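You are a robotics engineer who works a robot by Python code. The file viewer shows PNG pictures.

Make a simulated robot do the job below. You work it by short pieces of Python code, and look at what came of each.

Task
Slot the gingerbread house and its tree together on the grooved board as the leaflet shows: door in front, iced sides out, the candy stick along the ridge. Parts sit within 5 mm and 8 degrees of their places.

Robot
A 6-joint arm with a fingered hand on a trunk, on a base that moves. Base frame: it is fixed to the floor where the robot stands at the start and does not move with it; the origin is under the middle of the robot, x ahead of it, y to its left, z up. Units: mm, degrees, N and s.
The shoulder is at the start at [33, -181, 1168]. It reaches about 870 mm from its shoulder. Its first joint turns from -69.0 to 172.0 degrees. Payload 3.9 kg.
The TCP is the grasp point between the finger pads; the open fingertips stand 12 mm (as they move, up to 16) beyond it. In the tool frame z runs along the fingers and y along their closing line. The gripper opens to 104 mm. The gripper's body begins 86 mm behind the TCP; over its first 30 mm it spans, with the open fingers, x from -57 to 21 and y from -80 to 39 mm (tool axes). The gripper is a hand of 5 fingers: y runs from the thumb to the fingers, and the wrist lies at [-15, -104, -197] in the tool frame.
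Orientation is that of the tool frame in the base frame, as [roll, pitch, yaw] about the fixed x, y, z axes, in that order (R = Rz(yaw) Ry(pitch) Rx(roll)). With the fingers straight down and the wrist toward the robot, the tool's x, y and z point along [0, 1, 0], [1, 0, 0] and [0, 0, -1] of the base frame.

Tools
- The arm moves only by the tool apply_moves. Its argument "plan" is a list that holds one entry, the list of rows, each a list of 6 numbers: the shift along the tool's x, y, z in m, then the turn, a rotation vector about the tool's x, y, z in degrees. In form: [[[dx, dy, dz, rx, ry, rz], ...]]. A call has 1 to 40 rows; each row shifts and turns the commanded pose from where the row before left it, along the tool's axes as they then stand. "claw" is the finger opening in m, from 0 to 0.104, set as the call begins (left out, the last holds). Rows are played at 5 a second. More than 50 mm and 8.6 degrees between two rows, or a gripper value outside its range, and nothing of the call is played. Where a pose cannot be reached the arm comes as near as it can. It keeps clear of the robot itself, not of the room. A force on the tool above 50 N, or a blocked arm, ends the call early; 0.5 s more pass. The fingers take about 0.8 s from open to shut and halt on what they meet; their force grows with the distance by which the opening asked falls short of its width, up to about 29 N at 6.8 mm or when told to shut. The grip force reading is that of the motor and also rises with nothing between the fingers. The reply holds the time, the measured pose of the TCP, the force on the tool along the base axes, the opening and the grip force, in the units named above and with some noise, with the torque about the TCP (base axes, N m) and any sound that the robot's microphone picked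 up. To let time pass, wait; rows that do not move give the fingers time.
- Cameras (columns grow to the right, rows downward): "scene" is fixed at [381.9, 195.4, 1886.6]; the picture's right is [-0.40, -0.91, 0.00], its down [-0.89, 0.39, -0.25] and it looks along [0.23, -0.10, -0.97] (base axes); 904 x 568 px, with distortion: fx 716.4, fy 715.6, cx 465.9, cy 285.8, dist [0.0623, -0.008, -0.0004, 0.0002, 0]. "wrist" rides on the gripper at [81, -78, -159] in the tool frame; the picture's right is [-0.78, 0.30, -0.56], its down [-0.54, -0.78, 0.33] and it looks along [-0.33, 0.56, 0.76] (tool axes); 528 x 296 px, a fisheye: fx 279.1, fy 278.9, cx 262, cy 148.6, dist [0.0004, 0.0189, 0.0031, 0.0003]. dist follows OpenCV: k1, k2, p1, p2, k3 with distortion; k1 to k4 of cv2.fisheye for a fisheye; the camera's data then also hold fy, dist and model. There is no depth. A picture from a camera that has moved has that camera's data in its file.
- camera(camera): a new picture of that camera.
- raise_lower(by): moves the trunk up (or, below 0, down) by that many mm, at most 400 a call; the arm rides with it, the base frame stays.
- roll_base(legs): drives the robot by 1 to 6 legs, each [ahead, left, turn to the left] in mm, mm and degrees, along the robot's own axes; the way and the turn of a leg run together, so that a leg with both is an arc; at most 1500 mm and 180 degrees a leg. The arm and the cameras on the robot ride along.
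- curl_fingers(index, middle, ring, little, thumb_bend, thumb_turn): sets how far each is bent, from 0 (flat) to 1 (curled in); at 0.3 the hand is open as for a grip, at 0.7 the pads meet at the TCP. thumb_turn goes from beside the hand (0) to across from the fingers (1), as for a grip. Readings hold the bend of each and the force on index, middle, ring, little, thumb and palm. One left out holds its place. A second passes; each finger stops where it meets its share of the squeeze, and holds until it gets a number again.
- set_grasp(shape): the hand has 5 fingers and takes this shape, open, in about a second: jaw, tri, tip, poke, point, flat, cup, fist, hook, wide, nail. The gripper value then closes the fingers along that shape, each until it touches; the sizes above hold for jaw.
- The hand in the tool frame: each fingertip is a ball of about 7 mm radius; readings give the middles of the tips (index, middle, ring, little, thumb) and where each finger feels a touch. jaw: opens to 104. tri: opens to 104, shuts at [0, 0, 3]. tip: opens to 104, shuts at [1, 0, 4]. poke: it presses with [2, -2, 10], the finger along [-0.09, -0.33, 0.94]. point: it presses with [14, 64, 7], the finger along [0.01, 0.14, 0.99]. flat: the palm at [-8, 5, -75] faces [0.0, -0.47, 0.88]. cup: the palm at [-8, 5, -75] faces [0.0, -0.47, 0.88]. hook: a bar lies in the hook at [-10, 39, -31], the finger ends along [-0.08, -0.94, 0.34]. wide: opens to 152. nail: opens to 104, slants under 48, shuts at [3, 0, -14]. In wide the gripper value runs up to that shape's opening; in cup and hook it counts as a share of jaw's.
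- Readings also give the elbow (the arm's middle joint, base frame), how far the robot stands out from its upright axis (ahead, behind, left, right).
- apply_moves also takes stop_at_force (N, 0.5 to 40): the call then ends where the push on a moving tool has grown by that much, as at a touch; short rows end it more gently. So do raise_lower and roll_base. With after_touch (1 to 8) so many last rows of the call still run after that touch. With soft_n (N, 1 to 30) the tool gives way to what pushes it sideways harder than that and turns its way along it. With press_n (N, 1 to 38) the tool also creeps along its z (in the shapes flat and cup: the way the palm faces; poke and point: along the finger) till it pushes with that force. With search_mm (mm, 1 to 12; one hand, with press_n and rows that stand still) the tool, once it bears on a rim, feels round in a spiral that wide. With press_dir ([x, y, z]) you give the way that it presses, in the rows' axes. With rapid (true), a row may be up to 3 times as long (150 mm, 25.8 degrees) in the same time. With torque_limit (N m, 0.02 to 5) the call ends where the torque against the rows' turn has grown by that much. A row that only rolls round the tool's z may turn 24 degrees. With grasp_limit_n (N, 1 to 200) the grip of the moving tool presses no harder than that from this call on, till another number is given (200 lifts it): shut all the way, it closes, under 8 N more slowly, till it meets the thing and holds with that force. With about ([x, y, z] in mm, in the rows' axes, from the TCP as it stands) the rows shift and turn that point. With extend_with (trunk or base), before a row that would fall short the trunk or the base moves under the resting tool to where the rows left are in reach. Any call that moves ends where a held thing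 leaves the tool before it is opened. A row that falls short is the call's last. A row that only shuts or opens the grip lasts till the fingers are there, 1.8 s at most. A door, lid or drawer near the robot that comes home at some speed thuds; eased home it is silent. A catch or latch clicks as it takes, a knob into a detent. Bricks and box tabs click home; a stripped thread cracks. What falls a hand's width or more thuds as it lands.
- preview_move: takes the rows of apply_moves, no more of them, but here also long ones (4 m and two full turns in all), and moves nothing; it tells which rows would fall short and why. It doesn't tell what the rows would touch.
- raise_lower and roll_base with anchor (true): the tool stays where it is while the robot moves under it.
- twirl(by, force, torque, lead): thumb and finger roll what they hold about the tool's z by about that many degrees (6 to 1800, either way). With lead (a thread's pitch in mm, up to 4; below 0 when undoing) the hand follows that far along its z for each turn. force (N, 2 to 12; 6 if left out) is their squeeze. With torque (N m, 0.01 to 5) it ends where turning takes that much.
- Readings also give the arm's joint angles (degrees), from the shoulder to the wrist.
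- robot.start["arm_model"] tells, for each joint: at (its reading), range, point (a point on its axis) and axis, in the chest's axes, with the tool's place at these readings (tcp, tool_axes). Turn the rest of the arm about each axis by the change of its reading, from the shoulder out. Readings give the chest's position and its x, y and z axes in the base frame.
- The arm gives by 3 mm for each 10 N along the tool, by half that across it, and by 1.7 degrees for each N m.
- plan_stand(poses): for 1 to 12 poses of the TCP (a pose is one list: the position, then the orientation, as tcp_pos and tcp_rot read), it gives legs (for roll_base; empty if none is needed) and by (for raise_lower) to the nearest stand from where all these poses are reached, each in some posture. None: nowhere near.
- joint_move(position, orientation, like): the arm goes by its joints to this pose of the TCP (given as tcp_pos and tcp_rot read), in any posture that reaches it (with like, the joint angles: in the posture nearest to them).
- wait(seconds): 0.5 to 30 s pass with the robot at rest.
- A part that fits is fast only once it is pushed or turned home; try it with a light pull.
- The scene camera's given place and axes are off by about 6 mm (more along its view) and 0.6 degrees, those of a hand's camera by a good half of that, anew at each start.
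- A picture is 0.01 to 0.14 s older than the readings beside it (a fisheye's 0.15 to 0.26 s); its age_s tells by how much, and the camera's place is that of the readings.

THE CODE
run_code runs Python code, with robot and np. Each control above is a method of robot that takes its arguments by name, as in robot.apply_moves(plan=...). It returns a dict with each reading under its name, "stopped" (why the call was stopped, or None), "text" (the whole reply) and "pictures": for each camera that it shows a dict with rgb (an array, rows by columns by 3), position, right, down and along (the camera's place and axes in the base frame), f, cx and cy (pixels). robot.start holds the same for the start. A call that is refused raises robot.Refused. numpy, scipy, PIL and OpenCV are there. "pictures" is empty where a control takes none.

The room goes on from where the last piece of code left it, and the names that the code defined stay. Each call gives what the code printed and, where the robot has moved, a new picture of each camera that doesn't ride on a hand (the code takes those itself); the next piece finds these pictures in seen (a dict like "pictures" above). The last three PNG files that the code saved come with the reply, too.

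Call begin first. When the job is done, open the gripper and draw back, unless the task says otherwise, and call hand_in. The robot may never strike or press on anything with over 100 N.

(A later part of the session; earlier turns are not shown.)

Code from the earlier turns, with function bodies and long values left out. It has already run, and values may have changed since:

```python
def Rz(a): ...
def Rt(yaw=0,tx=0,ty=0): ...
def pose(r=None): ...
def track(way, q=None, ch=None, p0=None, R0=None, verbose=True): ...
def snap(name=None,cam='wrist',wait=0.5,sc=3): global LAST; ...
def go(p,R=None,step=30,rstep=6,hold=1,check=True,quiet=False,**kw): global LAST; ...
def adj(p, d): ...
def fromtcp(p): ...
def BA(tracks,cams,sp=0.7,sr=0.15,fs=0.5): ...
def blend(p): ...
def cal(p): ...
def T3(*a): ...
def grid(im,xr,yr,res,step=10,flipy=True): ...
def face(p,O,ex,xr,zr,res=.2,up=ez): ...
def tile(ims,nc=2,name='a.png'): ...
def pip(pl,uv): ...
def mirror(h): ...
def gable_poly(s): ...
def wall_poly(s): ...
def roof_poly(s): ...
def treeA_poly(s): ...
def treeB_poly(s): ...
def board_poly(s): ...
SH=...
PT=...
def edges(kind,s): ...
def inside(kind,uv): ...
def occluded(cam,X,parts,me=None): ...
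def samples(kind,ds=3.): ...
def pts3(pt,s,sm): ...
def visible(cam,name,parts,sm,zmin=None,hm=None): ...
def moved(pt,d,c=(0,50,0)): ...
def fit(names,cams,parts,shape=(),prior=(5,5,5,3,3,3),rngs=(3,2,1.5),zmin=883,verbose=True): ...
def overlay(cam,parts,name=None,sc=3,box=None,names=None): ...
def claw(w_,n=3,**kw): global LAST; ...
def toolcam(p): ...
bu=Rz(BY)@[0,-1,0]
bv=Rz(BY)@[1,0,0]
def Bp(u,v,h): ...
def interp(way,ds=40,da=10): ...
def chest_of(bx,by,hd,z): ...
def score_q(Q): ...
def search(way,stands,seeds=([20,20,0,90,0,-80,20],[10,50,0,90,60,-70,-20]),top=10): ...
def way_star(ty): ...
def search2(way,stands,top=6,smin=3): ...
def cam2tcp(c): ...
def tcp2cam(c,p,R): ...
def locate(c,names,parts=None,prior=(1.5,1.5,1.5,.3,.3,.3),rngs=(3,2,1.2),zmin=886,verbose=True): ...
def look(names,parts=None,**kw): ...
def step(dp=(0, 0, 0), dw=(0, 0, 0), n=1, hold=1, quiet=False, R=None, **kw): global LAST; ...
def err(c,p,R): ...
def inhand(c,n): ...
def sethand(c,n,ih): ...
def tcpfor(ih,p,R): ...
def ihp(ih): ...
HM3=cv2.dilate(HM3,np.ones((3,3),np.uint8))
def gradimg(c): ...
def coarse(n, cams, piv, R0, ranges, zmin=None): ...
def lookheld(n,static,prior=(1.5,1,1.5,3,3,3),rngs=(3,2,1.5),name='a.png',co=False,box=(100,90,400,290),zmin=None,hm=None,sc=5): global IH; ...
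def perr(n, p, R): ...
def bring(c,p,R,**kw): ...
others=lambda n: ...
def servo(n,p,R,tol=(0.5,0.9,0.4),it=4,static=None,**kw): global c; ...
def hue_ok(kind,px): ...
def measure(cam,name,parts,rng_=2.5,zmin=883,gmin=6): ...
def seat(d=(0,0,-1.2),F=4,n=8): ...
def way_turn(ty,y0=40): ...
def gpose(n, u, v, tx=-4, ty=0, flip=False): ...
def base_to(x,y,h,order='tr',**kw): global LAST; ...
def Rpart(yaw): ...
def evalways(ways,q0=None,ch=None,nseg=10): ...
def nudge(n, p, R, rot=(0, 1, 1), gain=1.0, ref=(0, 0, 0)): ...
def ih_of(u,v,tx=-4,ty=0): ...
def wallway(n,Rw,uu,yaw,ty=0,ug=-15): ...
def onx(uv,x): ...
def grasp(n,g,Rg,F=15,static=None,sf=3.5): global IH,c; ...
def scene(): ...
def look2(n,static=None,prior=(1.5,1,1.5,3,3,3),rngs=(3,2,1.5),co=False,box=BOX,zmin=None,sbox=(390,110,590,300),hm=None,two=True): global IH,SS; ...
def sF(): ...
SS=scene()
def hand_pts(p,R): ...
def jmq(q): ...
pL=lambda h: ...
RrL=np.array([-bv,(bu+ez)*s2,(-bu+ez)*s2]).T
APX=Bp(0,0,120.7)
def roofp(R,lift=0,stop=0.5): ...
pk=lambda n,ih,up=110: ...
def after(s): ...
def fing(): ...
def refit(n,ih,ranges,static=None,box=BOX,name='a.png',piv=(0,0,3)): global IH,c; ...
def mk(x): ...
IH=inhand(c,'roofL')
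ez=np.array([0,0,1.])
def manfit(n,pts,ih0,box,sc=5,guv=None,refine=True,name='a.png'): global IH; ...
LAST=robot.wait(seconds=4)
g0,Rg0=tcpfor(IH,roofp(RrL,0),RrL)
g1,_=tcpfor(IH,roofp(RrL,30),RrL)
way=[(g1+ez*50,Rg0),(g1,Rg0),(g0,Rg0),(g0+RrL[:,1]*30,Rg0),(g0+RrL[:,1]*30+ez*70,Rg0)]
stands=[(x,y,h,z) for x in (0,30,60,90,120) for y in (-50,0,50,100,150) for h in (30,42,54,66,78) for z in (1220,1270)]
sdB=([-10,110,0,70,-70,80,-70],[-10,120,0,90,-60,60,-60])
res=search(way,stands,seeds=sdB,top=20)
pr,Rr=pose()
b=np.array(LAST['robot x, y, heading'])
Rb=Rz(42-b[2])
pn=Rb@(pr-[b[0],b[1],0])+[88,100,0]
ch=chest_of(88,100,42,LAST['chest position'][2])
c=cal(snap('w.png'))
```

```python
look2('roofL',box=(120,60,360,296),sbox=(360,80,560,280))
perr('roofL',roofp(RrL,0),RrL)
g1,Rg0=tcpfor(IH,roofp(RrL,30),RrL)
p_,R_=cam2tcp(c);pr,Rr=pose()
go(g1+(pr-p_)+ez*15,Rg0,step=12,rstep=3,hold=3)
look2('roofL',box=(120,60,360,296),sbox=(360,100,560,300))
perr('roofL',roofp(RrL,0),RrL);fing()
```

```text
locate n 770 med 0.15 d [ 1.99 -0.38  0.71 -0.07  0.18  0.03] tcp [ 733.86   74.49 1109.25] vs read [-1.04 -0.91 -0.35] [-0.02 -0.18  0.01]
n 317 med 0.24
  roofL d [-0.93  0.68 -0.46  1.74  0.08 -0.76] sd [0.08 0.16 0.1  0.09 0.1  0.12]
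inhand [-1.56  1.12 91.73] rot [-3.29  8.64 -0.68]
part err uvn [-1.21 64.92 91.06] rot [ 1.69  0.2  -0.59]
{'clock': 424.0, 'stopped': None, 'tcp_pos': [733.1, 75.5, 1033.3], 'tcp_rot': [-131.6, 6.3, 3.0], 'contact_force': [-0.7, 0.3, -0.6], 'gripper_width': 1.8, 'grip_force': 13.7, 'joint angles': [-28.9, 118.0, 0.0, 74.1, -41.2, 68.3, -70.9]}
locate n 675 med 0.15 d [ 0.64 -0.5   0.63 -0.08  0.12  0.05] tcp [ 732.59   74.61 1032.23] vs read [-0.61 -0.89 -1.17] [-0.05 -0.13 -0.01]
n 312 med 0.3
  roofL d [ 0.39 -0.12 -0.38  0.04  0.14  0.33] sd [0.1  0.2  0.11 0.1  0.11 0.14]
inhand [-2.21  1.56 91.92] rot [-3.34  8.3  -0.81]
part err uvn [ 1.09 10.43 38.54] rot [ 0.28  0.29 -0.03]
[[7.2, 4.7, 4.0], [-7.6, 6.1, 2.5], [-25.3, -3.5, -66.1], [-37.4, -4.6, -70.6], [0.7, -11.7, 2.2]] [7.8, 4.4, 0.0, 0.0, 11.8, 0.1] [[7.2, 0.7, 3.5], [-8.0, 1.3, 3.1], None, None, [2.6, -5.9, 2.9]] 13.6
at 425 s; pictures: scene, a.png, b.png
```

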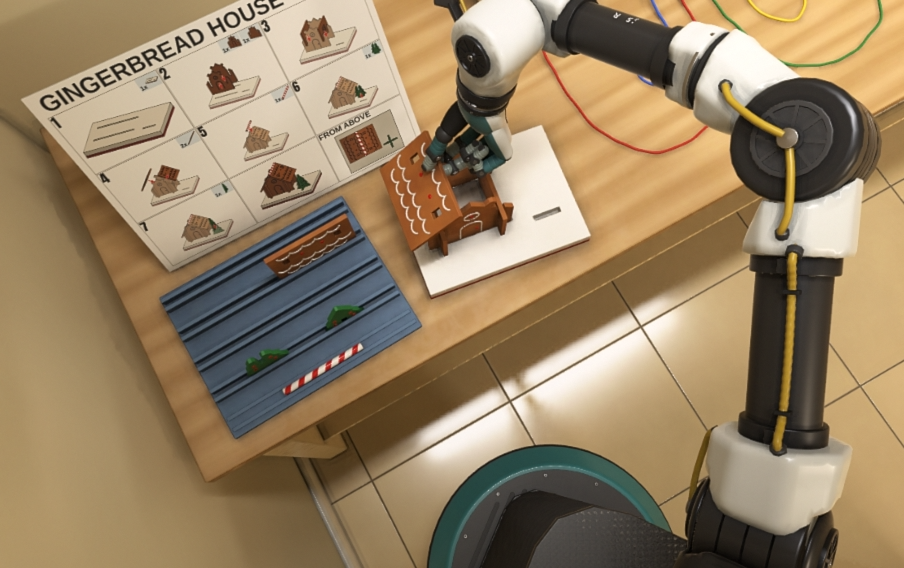

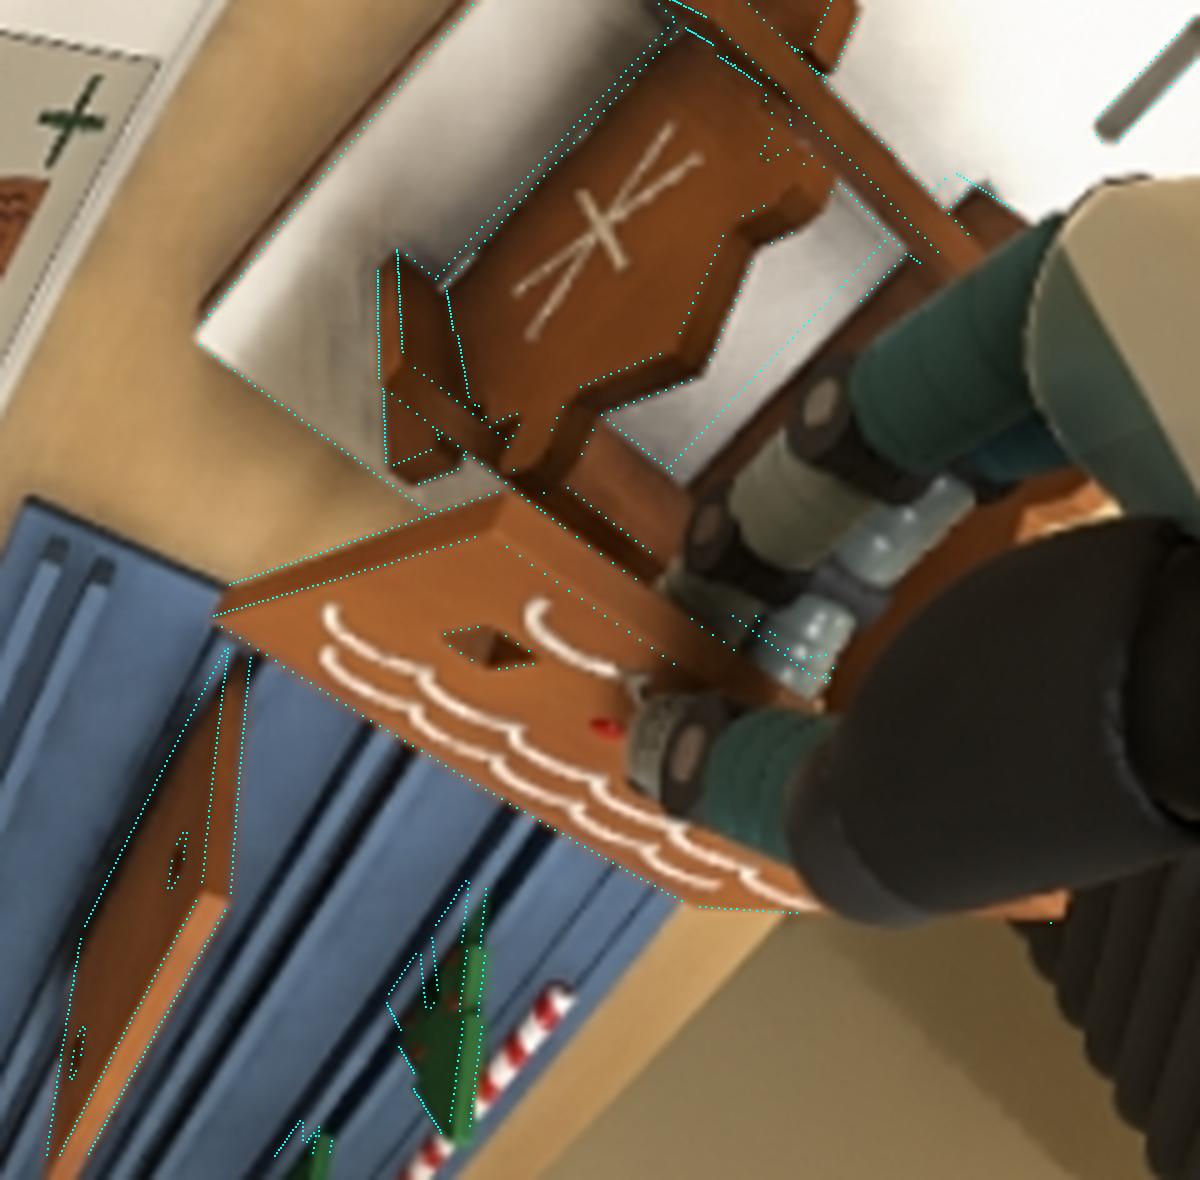

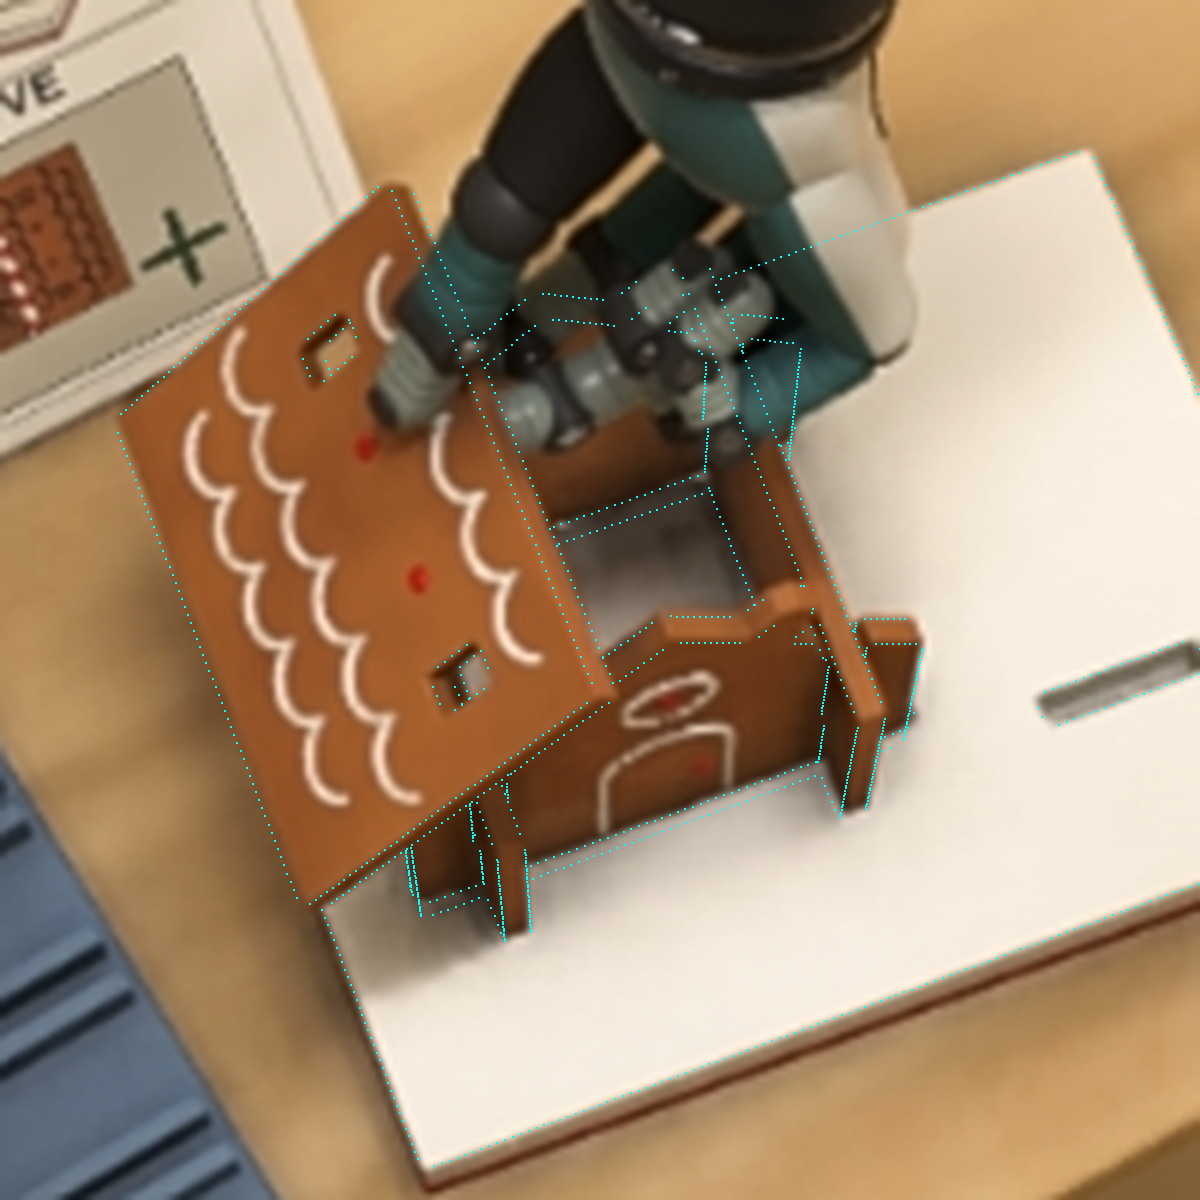

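```python
def herr(n,R,lift=0,stop=0.7):
    p=roofp(R,lift,stop)
    for u in (-40,40):
        X=PT[n]['p']+PT[n]['R']@[u,67,0];print('hole',u,R.T@(X-p-R@[u,67,0]))
    X=PT[n]['p'];print('eave',R.T@(X-p))
nudge('roofL',roofp(RrL,24,0.7),RrL,rot=(1,1,1),ref=(0,67,0))
look2('roofL',box=(120,60,360,296),sbox=(360,100,560,300))
herr('roofL',RrL)
nudge('roofL',roofp(RrL,17,0.7),RrL,rot=(0,1,1),ref=(0,67,0))
look2('roofL',box=(120,60,360,296),sbox=(360,100,560,300))
herr('roofL',RrL);fing()
```

```text
locate n 584 med 0.18 d [ 0.41 -0.67  0.74 -0.13  0.02  0.02] tcp [ 733.98   70.54 1013.22] vs read [-0.32 -1.36 -0.88] [-0.08 -0.05  0.09]
n 304 med 0.31
  roofL d [-0.17  0.87  0.15  0.14  0.08  0.48] sd [0.11 0.22 0.12 0.1  0.11 0.14]
inhand [-2.59  1.49 91.1 ] rot [-3.49  7.82 -0.87]
hole -40 [-0.64  0.48 23.16]
hole 40 [-0.65  1.54 23.06]
eave [ 0.24  1.01 23.35]
locate n 540 med 0.14 d [ 0.64  0.28  0.59 -0.04  0.1   0.13] tcp [ 732.6    68.15 1008.41] vs read [-0.6  -0.35 -0.19] [ 0.11 -0.14  0.13]
n 308 med 0.2
  roofL d [ 0.25 -1.7  -0.44 -0.36  0.07 -0.4 ] sd [0.1  0.18 0.11 0.1  0.12 0.13]
inhand [-2.26  1.71 92.76] rot [-3.13  8.22 -0.97]
hole -40 [ 0.74 -2.33 17.43]
hole 40 [ 0.73 -2.74 17.34]
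eave [ 0.39 -2.53 17.86]
[[7.2, 4.7, 4.0], [-7.6, 6.1, 2.5], [-25.3, -3.5, -66.1], [-37.4, -4.6, -70.6], [0.7, -11.7, 2.2]] [7.9, 4.4, 0.0, 0.0, 11.9, 0.0] [[7.2, 1.0, 4.6], [-8.7, 1.7, 2.9], None, None, [2.4, -5.3, 3.1]] 13.6
at 428 s; pictures: scene, a.png, b.png
```

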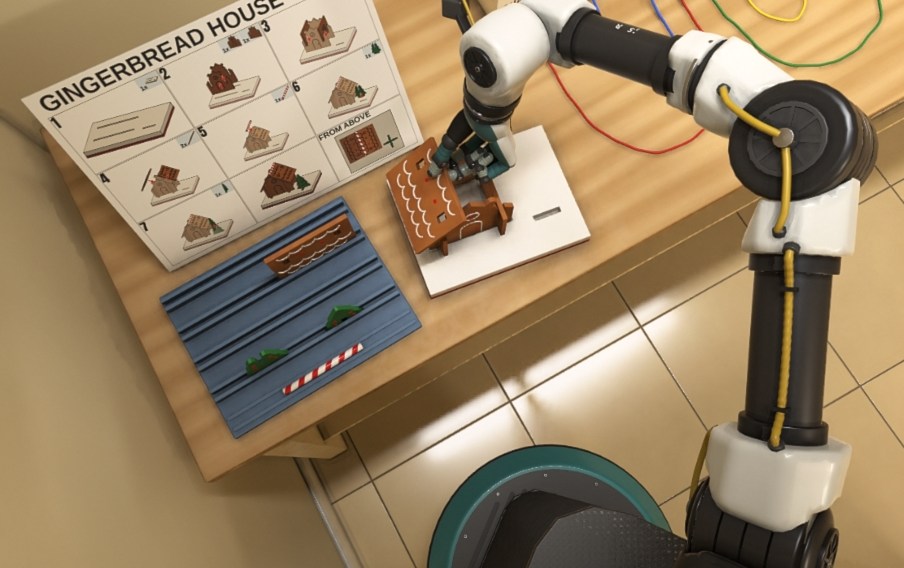

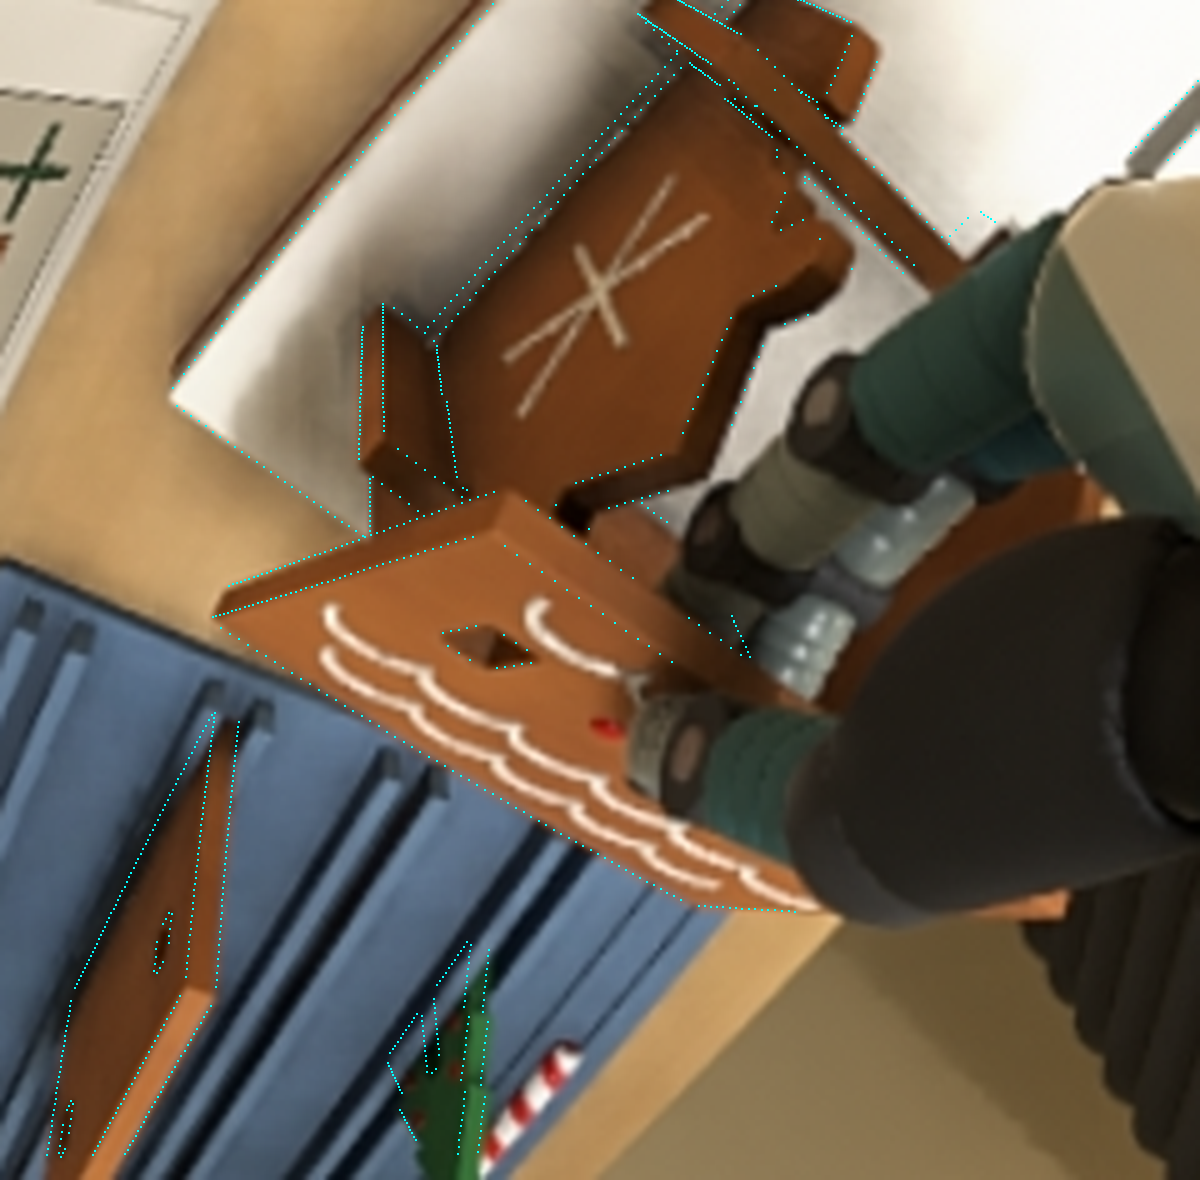

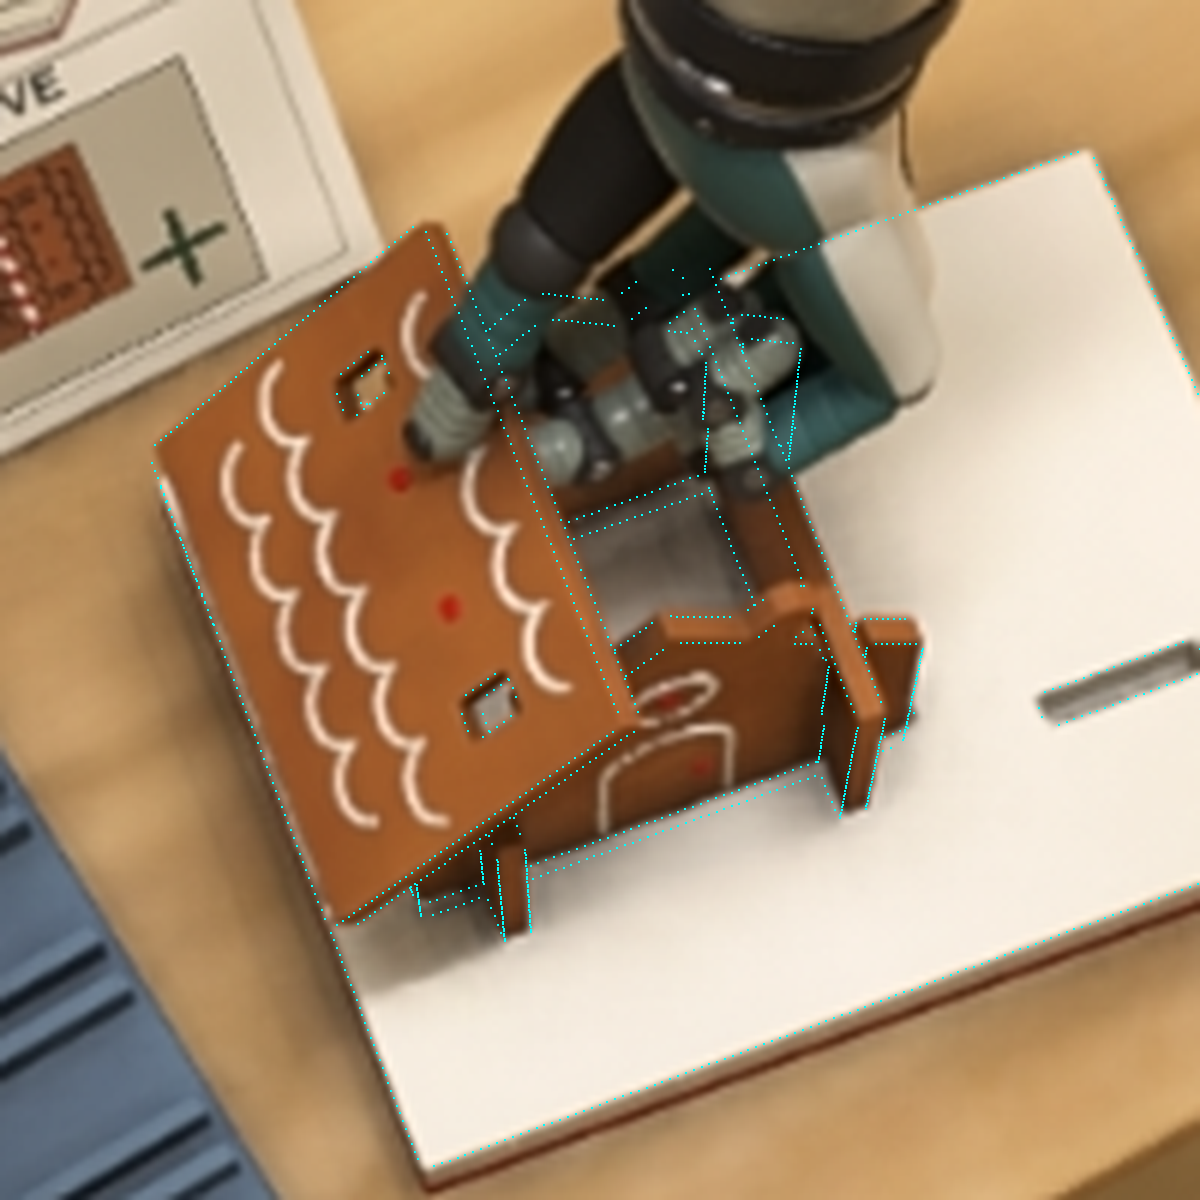

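```python
import copy
print(SH['gable'])
PT2=copy.deepcopy(PT)
fit(['star'],[c],PT2,prior=(1,0.3,0.7,1,0.5,0.3),zmin=886,rngs=(3,2,1.5))
fit(['door'],[SS],PT2,prior=(1,0.3,0.7,1,0.5,0.3),zmin=886,rngs=(2,1.5))
for P in (PT,PT2):
  for n in ('star','door'):
    X=P[n]['p']+P[n]['R']@[0,136.1,0];print(n,'apex',(X-APX)@bu,(X-APX)@bv,(X-APX)[2])
overlay(c,PT2,'a.png',9,(190,90,310,220));overlay(SS,PT2,'b.png',10,(420,190,530,270))
```

```text
{'W': np.float64(126.83845547335832), 'H': np.float64(136.06745876611478), 'sc': np.float64(43.855238506747966), 'sw': np.float64(9.066278223506028), 'sb': np.float64(44.96486058388341), 'pc': np.float64(32.50901730514281), 'pw': np.float64(12.923550981320787), 'pl': np.float64(14.036116260408841), 't': np.float64(6.538993842794596)}
n 88 med 0.2
  star d [ 1.04 -0.02  0.45 -0.01 -0.03 -0.1 ] sd [0.16 0.3  0.25 0.22 0.21 0.23]
n 68 med 0.11
  door d [-0.    0.02 -0.32 -0.54  0.07 -0.04] sd [0.24 0.3  0.47 0.36 0.35 0.24]
star apex -0.02734189236468618 39.33925557040498 -0.12931466860129603
door apex -0.8214371972773366 -40.903913655850445 -0.11183270812375667
star apex -1.2103791305100862 39.77427498805873 -0.14326093124998351
door apex -0.7640142407924495 -39.76835649987302 -0.08916106432366178
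at 428 s; pictures: a.png, b.png
```

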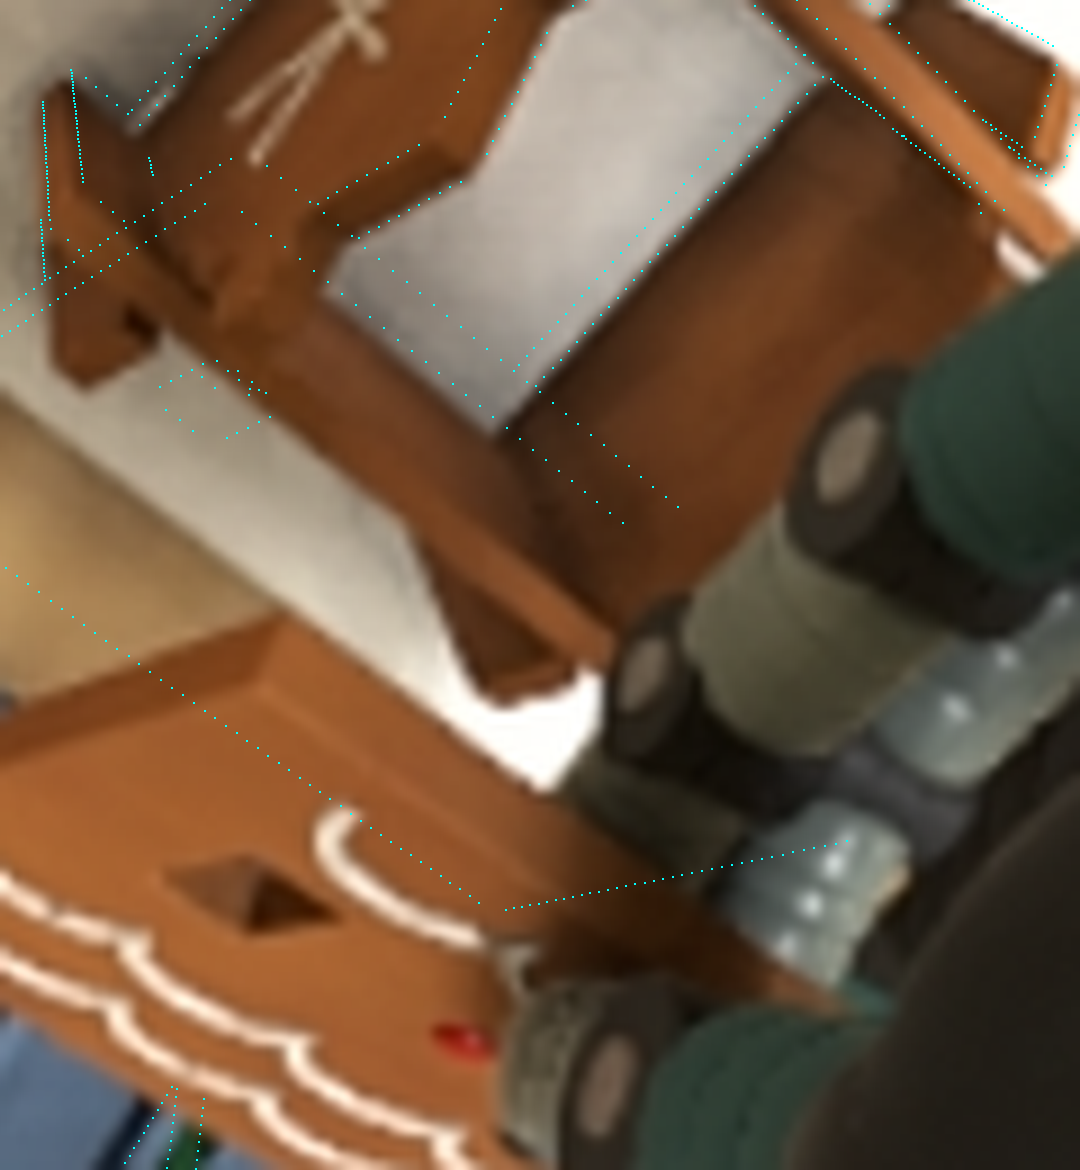

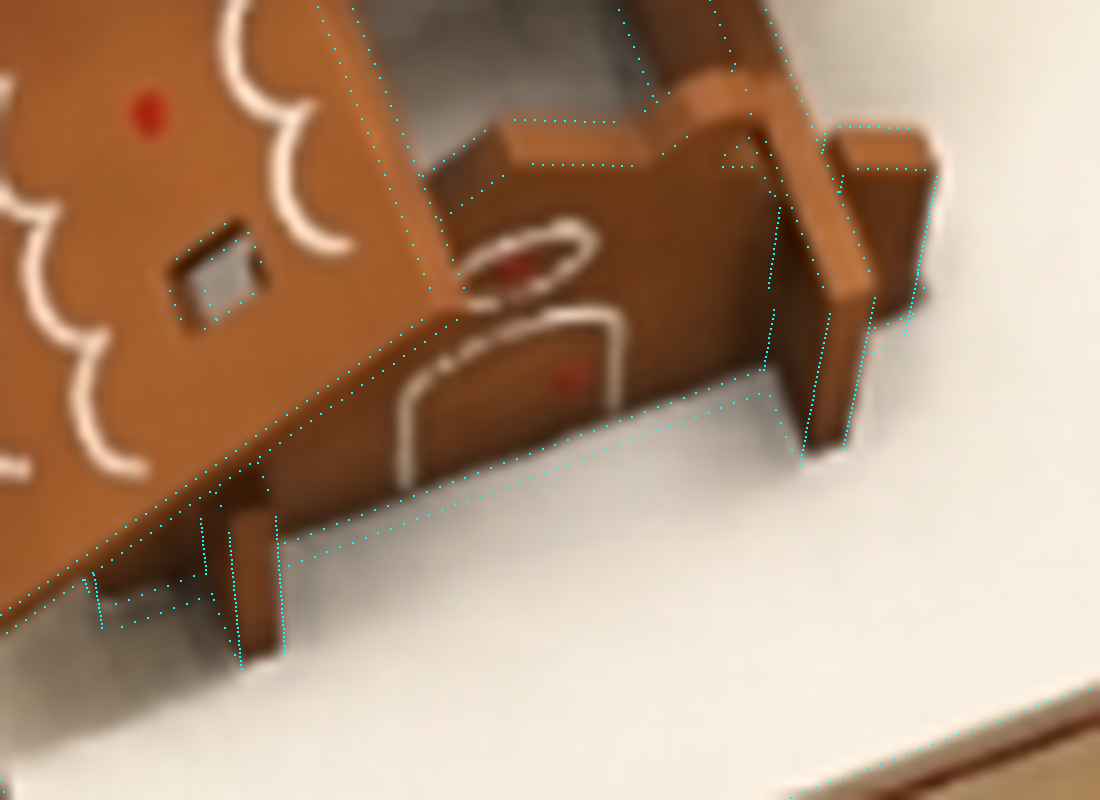

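```python
c=look2('roofL',box=(120,60,360,296),sbox=(360,100,560,300))
herr('roofL',RrL)
PT2=copy.deepcopy(PT)
fit(['star'],[c],PT2,prior=(1,0.3,0.7,1,0.5,0.3),zmin=886,rngs=(3,2,1.5))
fit(['door'],[SS],PT2,prior=(1,0.3,0.7,1,0.5,0.3),zmin=886,rngs=(2,1.5))
for P in (PT,PT2):
  for n in ('star','door'):
    X=P[n]['p']+P[n]['R']@[0,136.1,0];print(n,'apex',(X-APX)@bu,(X-APX)@bv,(X-APX)[2])
overlay(c,PT2,'a.png',9,(190,90,310,220))
```

```text
locate n 541 med 0.14 d [ 0.73  0.13  0.68 -0.05  0.11  0.14] tcp [ 732.62   68.08 1008.31] vs read [-0.58 -0.52 -0.29] [ 0.11 -0.16  0.14]
n 308 med 0.21
  roofL d [-0.01 -0.19 -0.05 -0.02  0.02 -0.04] sd [0.1  0.17 0.11 0.11 0.12 0.13]
inhand [-2.19  1.74 92.94] rot [-3.11  8.26 -1.  ]
hole -40 [ 0.71 -2.52 17.28]
hole 40 [ 0.71 -3.   17.14]
eave [ 0.31 -2.76 17.71]
n 98 med 0.13
  star d [ 0.07 -0.03  0.17 -0.2   0.13 -0.05] sd [0.11 0.28 0.17 0.18 0.14 0.15]
n 68 med 0.14
  door d [ 0.02  0.02 -0.32 -0.53  0.07 -0.04] sd [0.24 0.3  0.47 0.36 0.35 0.24]
star apex -0.02734189236468618 39.33925557040498 -0.12931466860129603
door apex -0.8214371972773366 -40.903913655850445 -0.11183270812375667
star apex -0.16852772181162712 39.199046468527456 -0.1570165846690088
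door apex -0.7475768837356113 -39.783655422952194 -0.0893326796870042
at 428 s; pictures: scene, b.png, a.png
```

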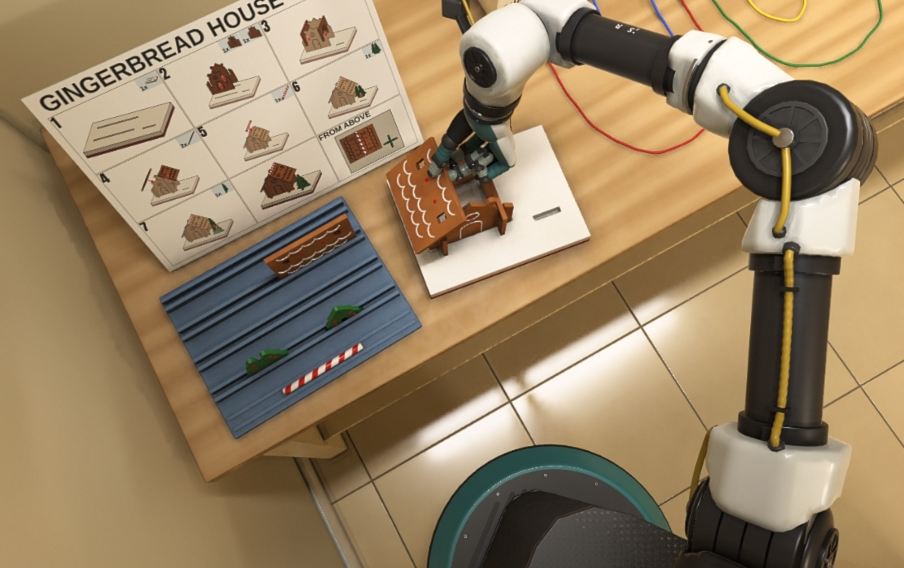

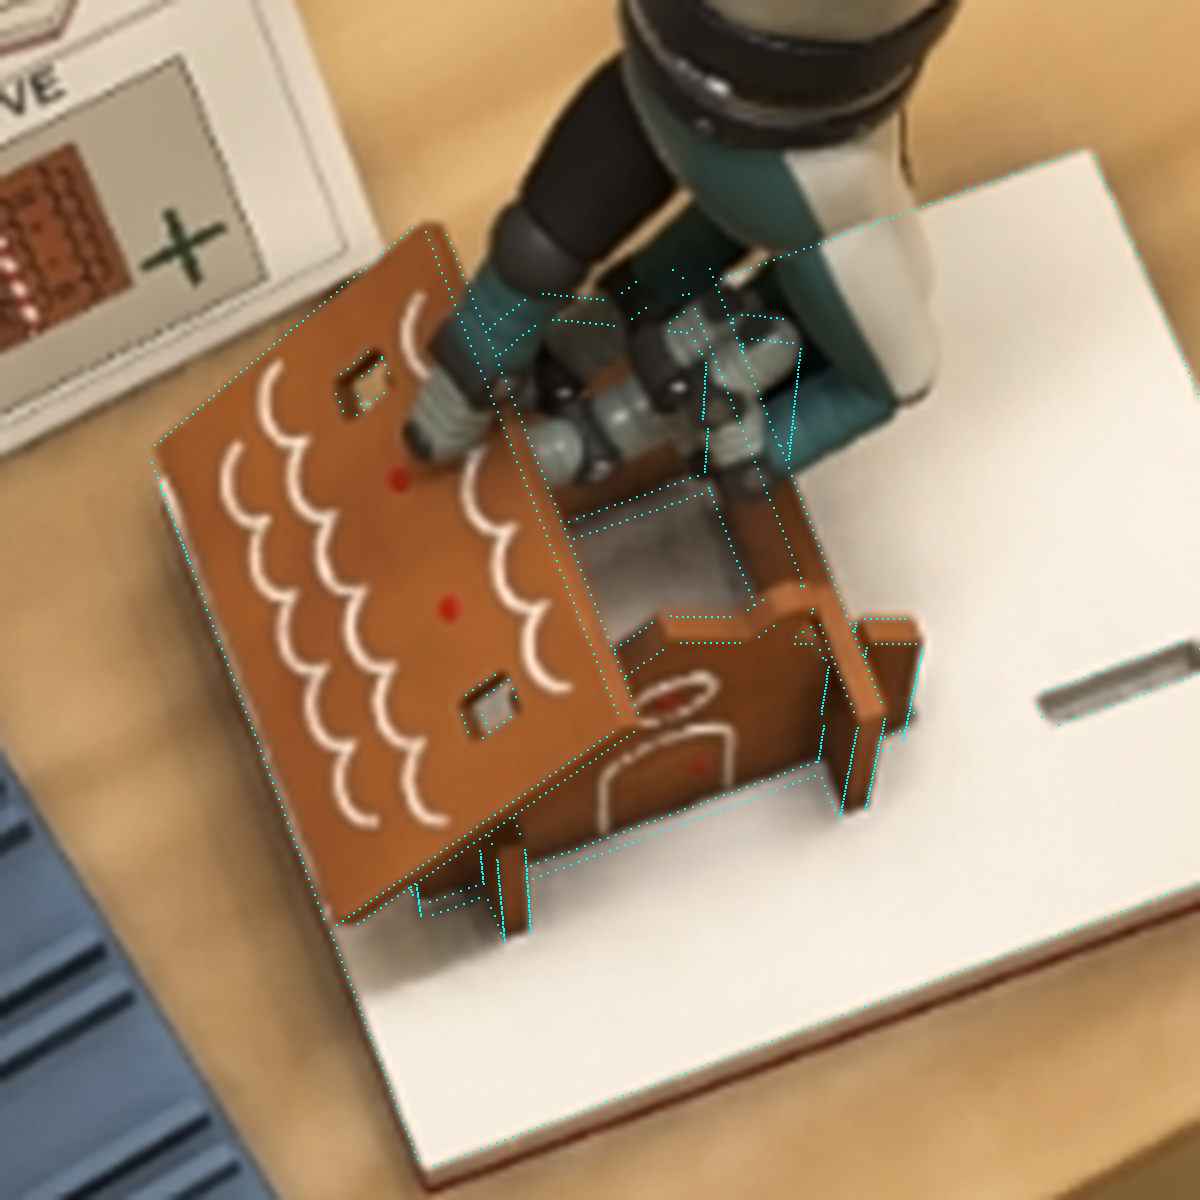

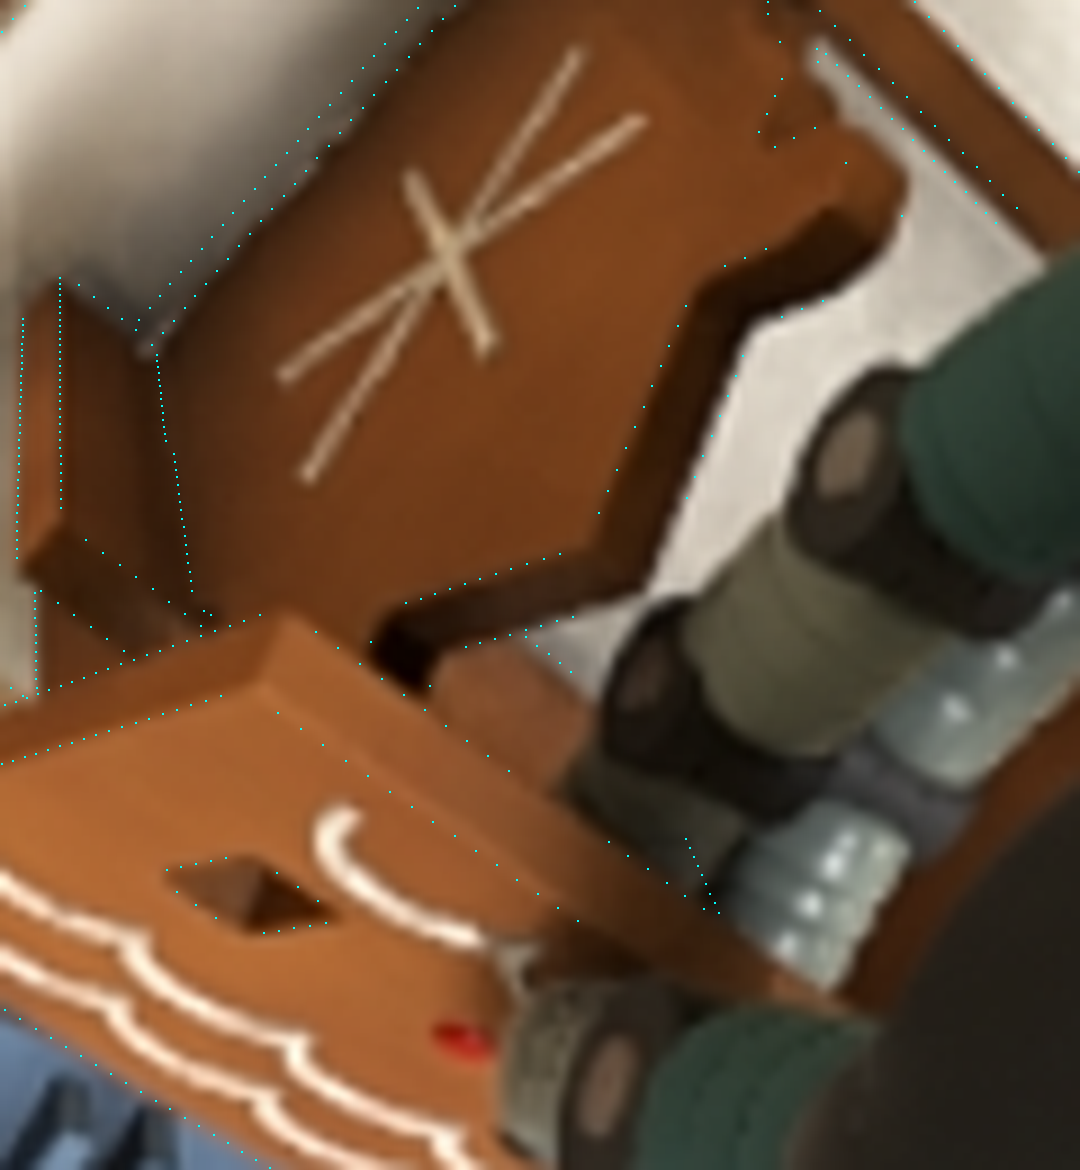

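```python
nL=RrL[:,2];vL=RrL[:,1];uL=RrL[:,0]
step(vL*2.1,hold=2,quiet=True)
r=step(-nL*9,n=6,hold=3,stop_at_force=2.5);fing()
c=look2('roofL',box=(120,60,360,296),sbox=(360,100,560,300))
herr('roofL',RrL)
```

```text
{'stopped': None, 'tcp_pos': [732.0, 60.0, 1004.1], 'tcp_rot': [-131.3, 6.2, 2.4], 'contact_force': [-0.2, 0.5, -0.8], 'mean force': [0.34, -0.48, -0.58], 'gripper_width': 1.8, 'grip_force': 14.1}
[[7.2, 4.7, 4.0], [-7.6, 6.1, 2.5], [-25.3, -3.5, -66.1], [-37.4, -4.6, -70.6], [0.7, -11.7, 2.2]] [8.0, 4.4, 0.1, 0.0, 11.9, 0.1] [[6.6, 0.7, 3.7], [-7.6, 0.8, 2.7], None, None, [1.9, -6.2, 3.0]] 14.1
locate n 512 med 0.16 d [ 0.3  -0.05  0.06 -0.13  0.13  0.16] tcp [ 732.35   59.71 1003.99] vs read [ 0.35 -0.29 -0.11] [ 0.09 -0.16  0.15]
n 309 med 0.3
  roofL d [ 0.02  1.11  0.15  0.41 -0.11  0.29] sd [0.1  0.2  0.11 0.1  0.11 0.14]
inhand [-2.62  1.9  91.87] rot [-3.52  7.97 -0.85]
hole -40 [0.54 1.24 8.5 ]
hole 40 [0.54 1.18 8.48]
eave [0.49 1.21 8.47]
at 431 s; pictures: scene, a.png, b.png
```

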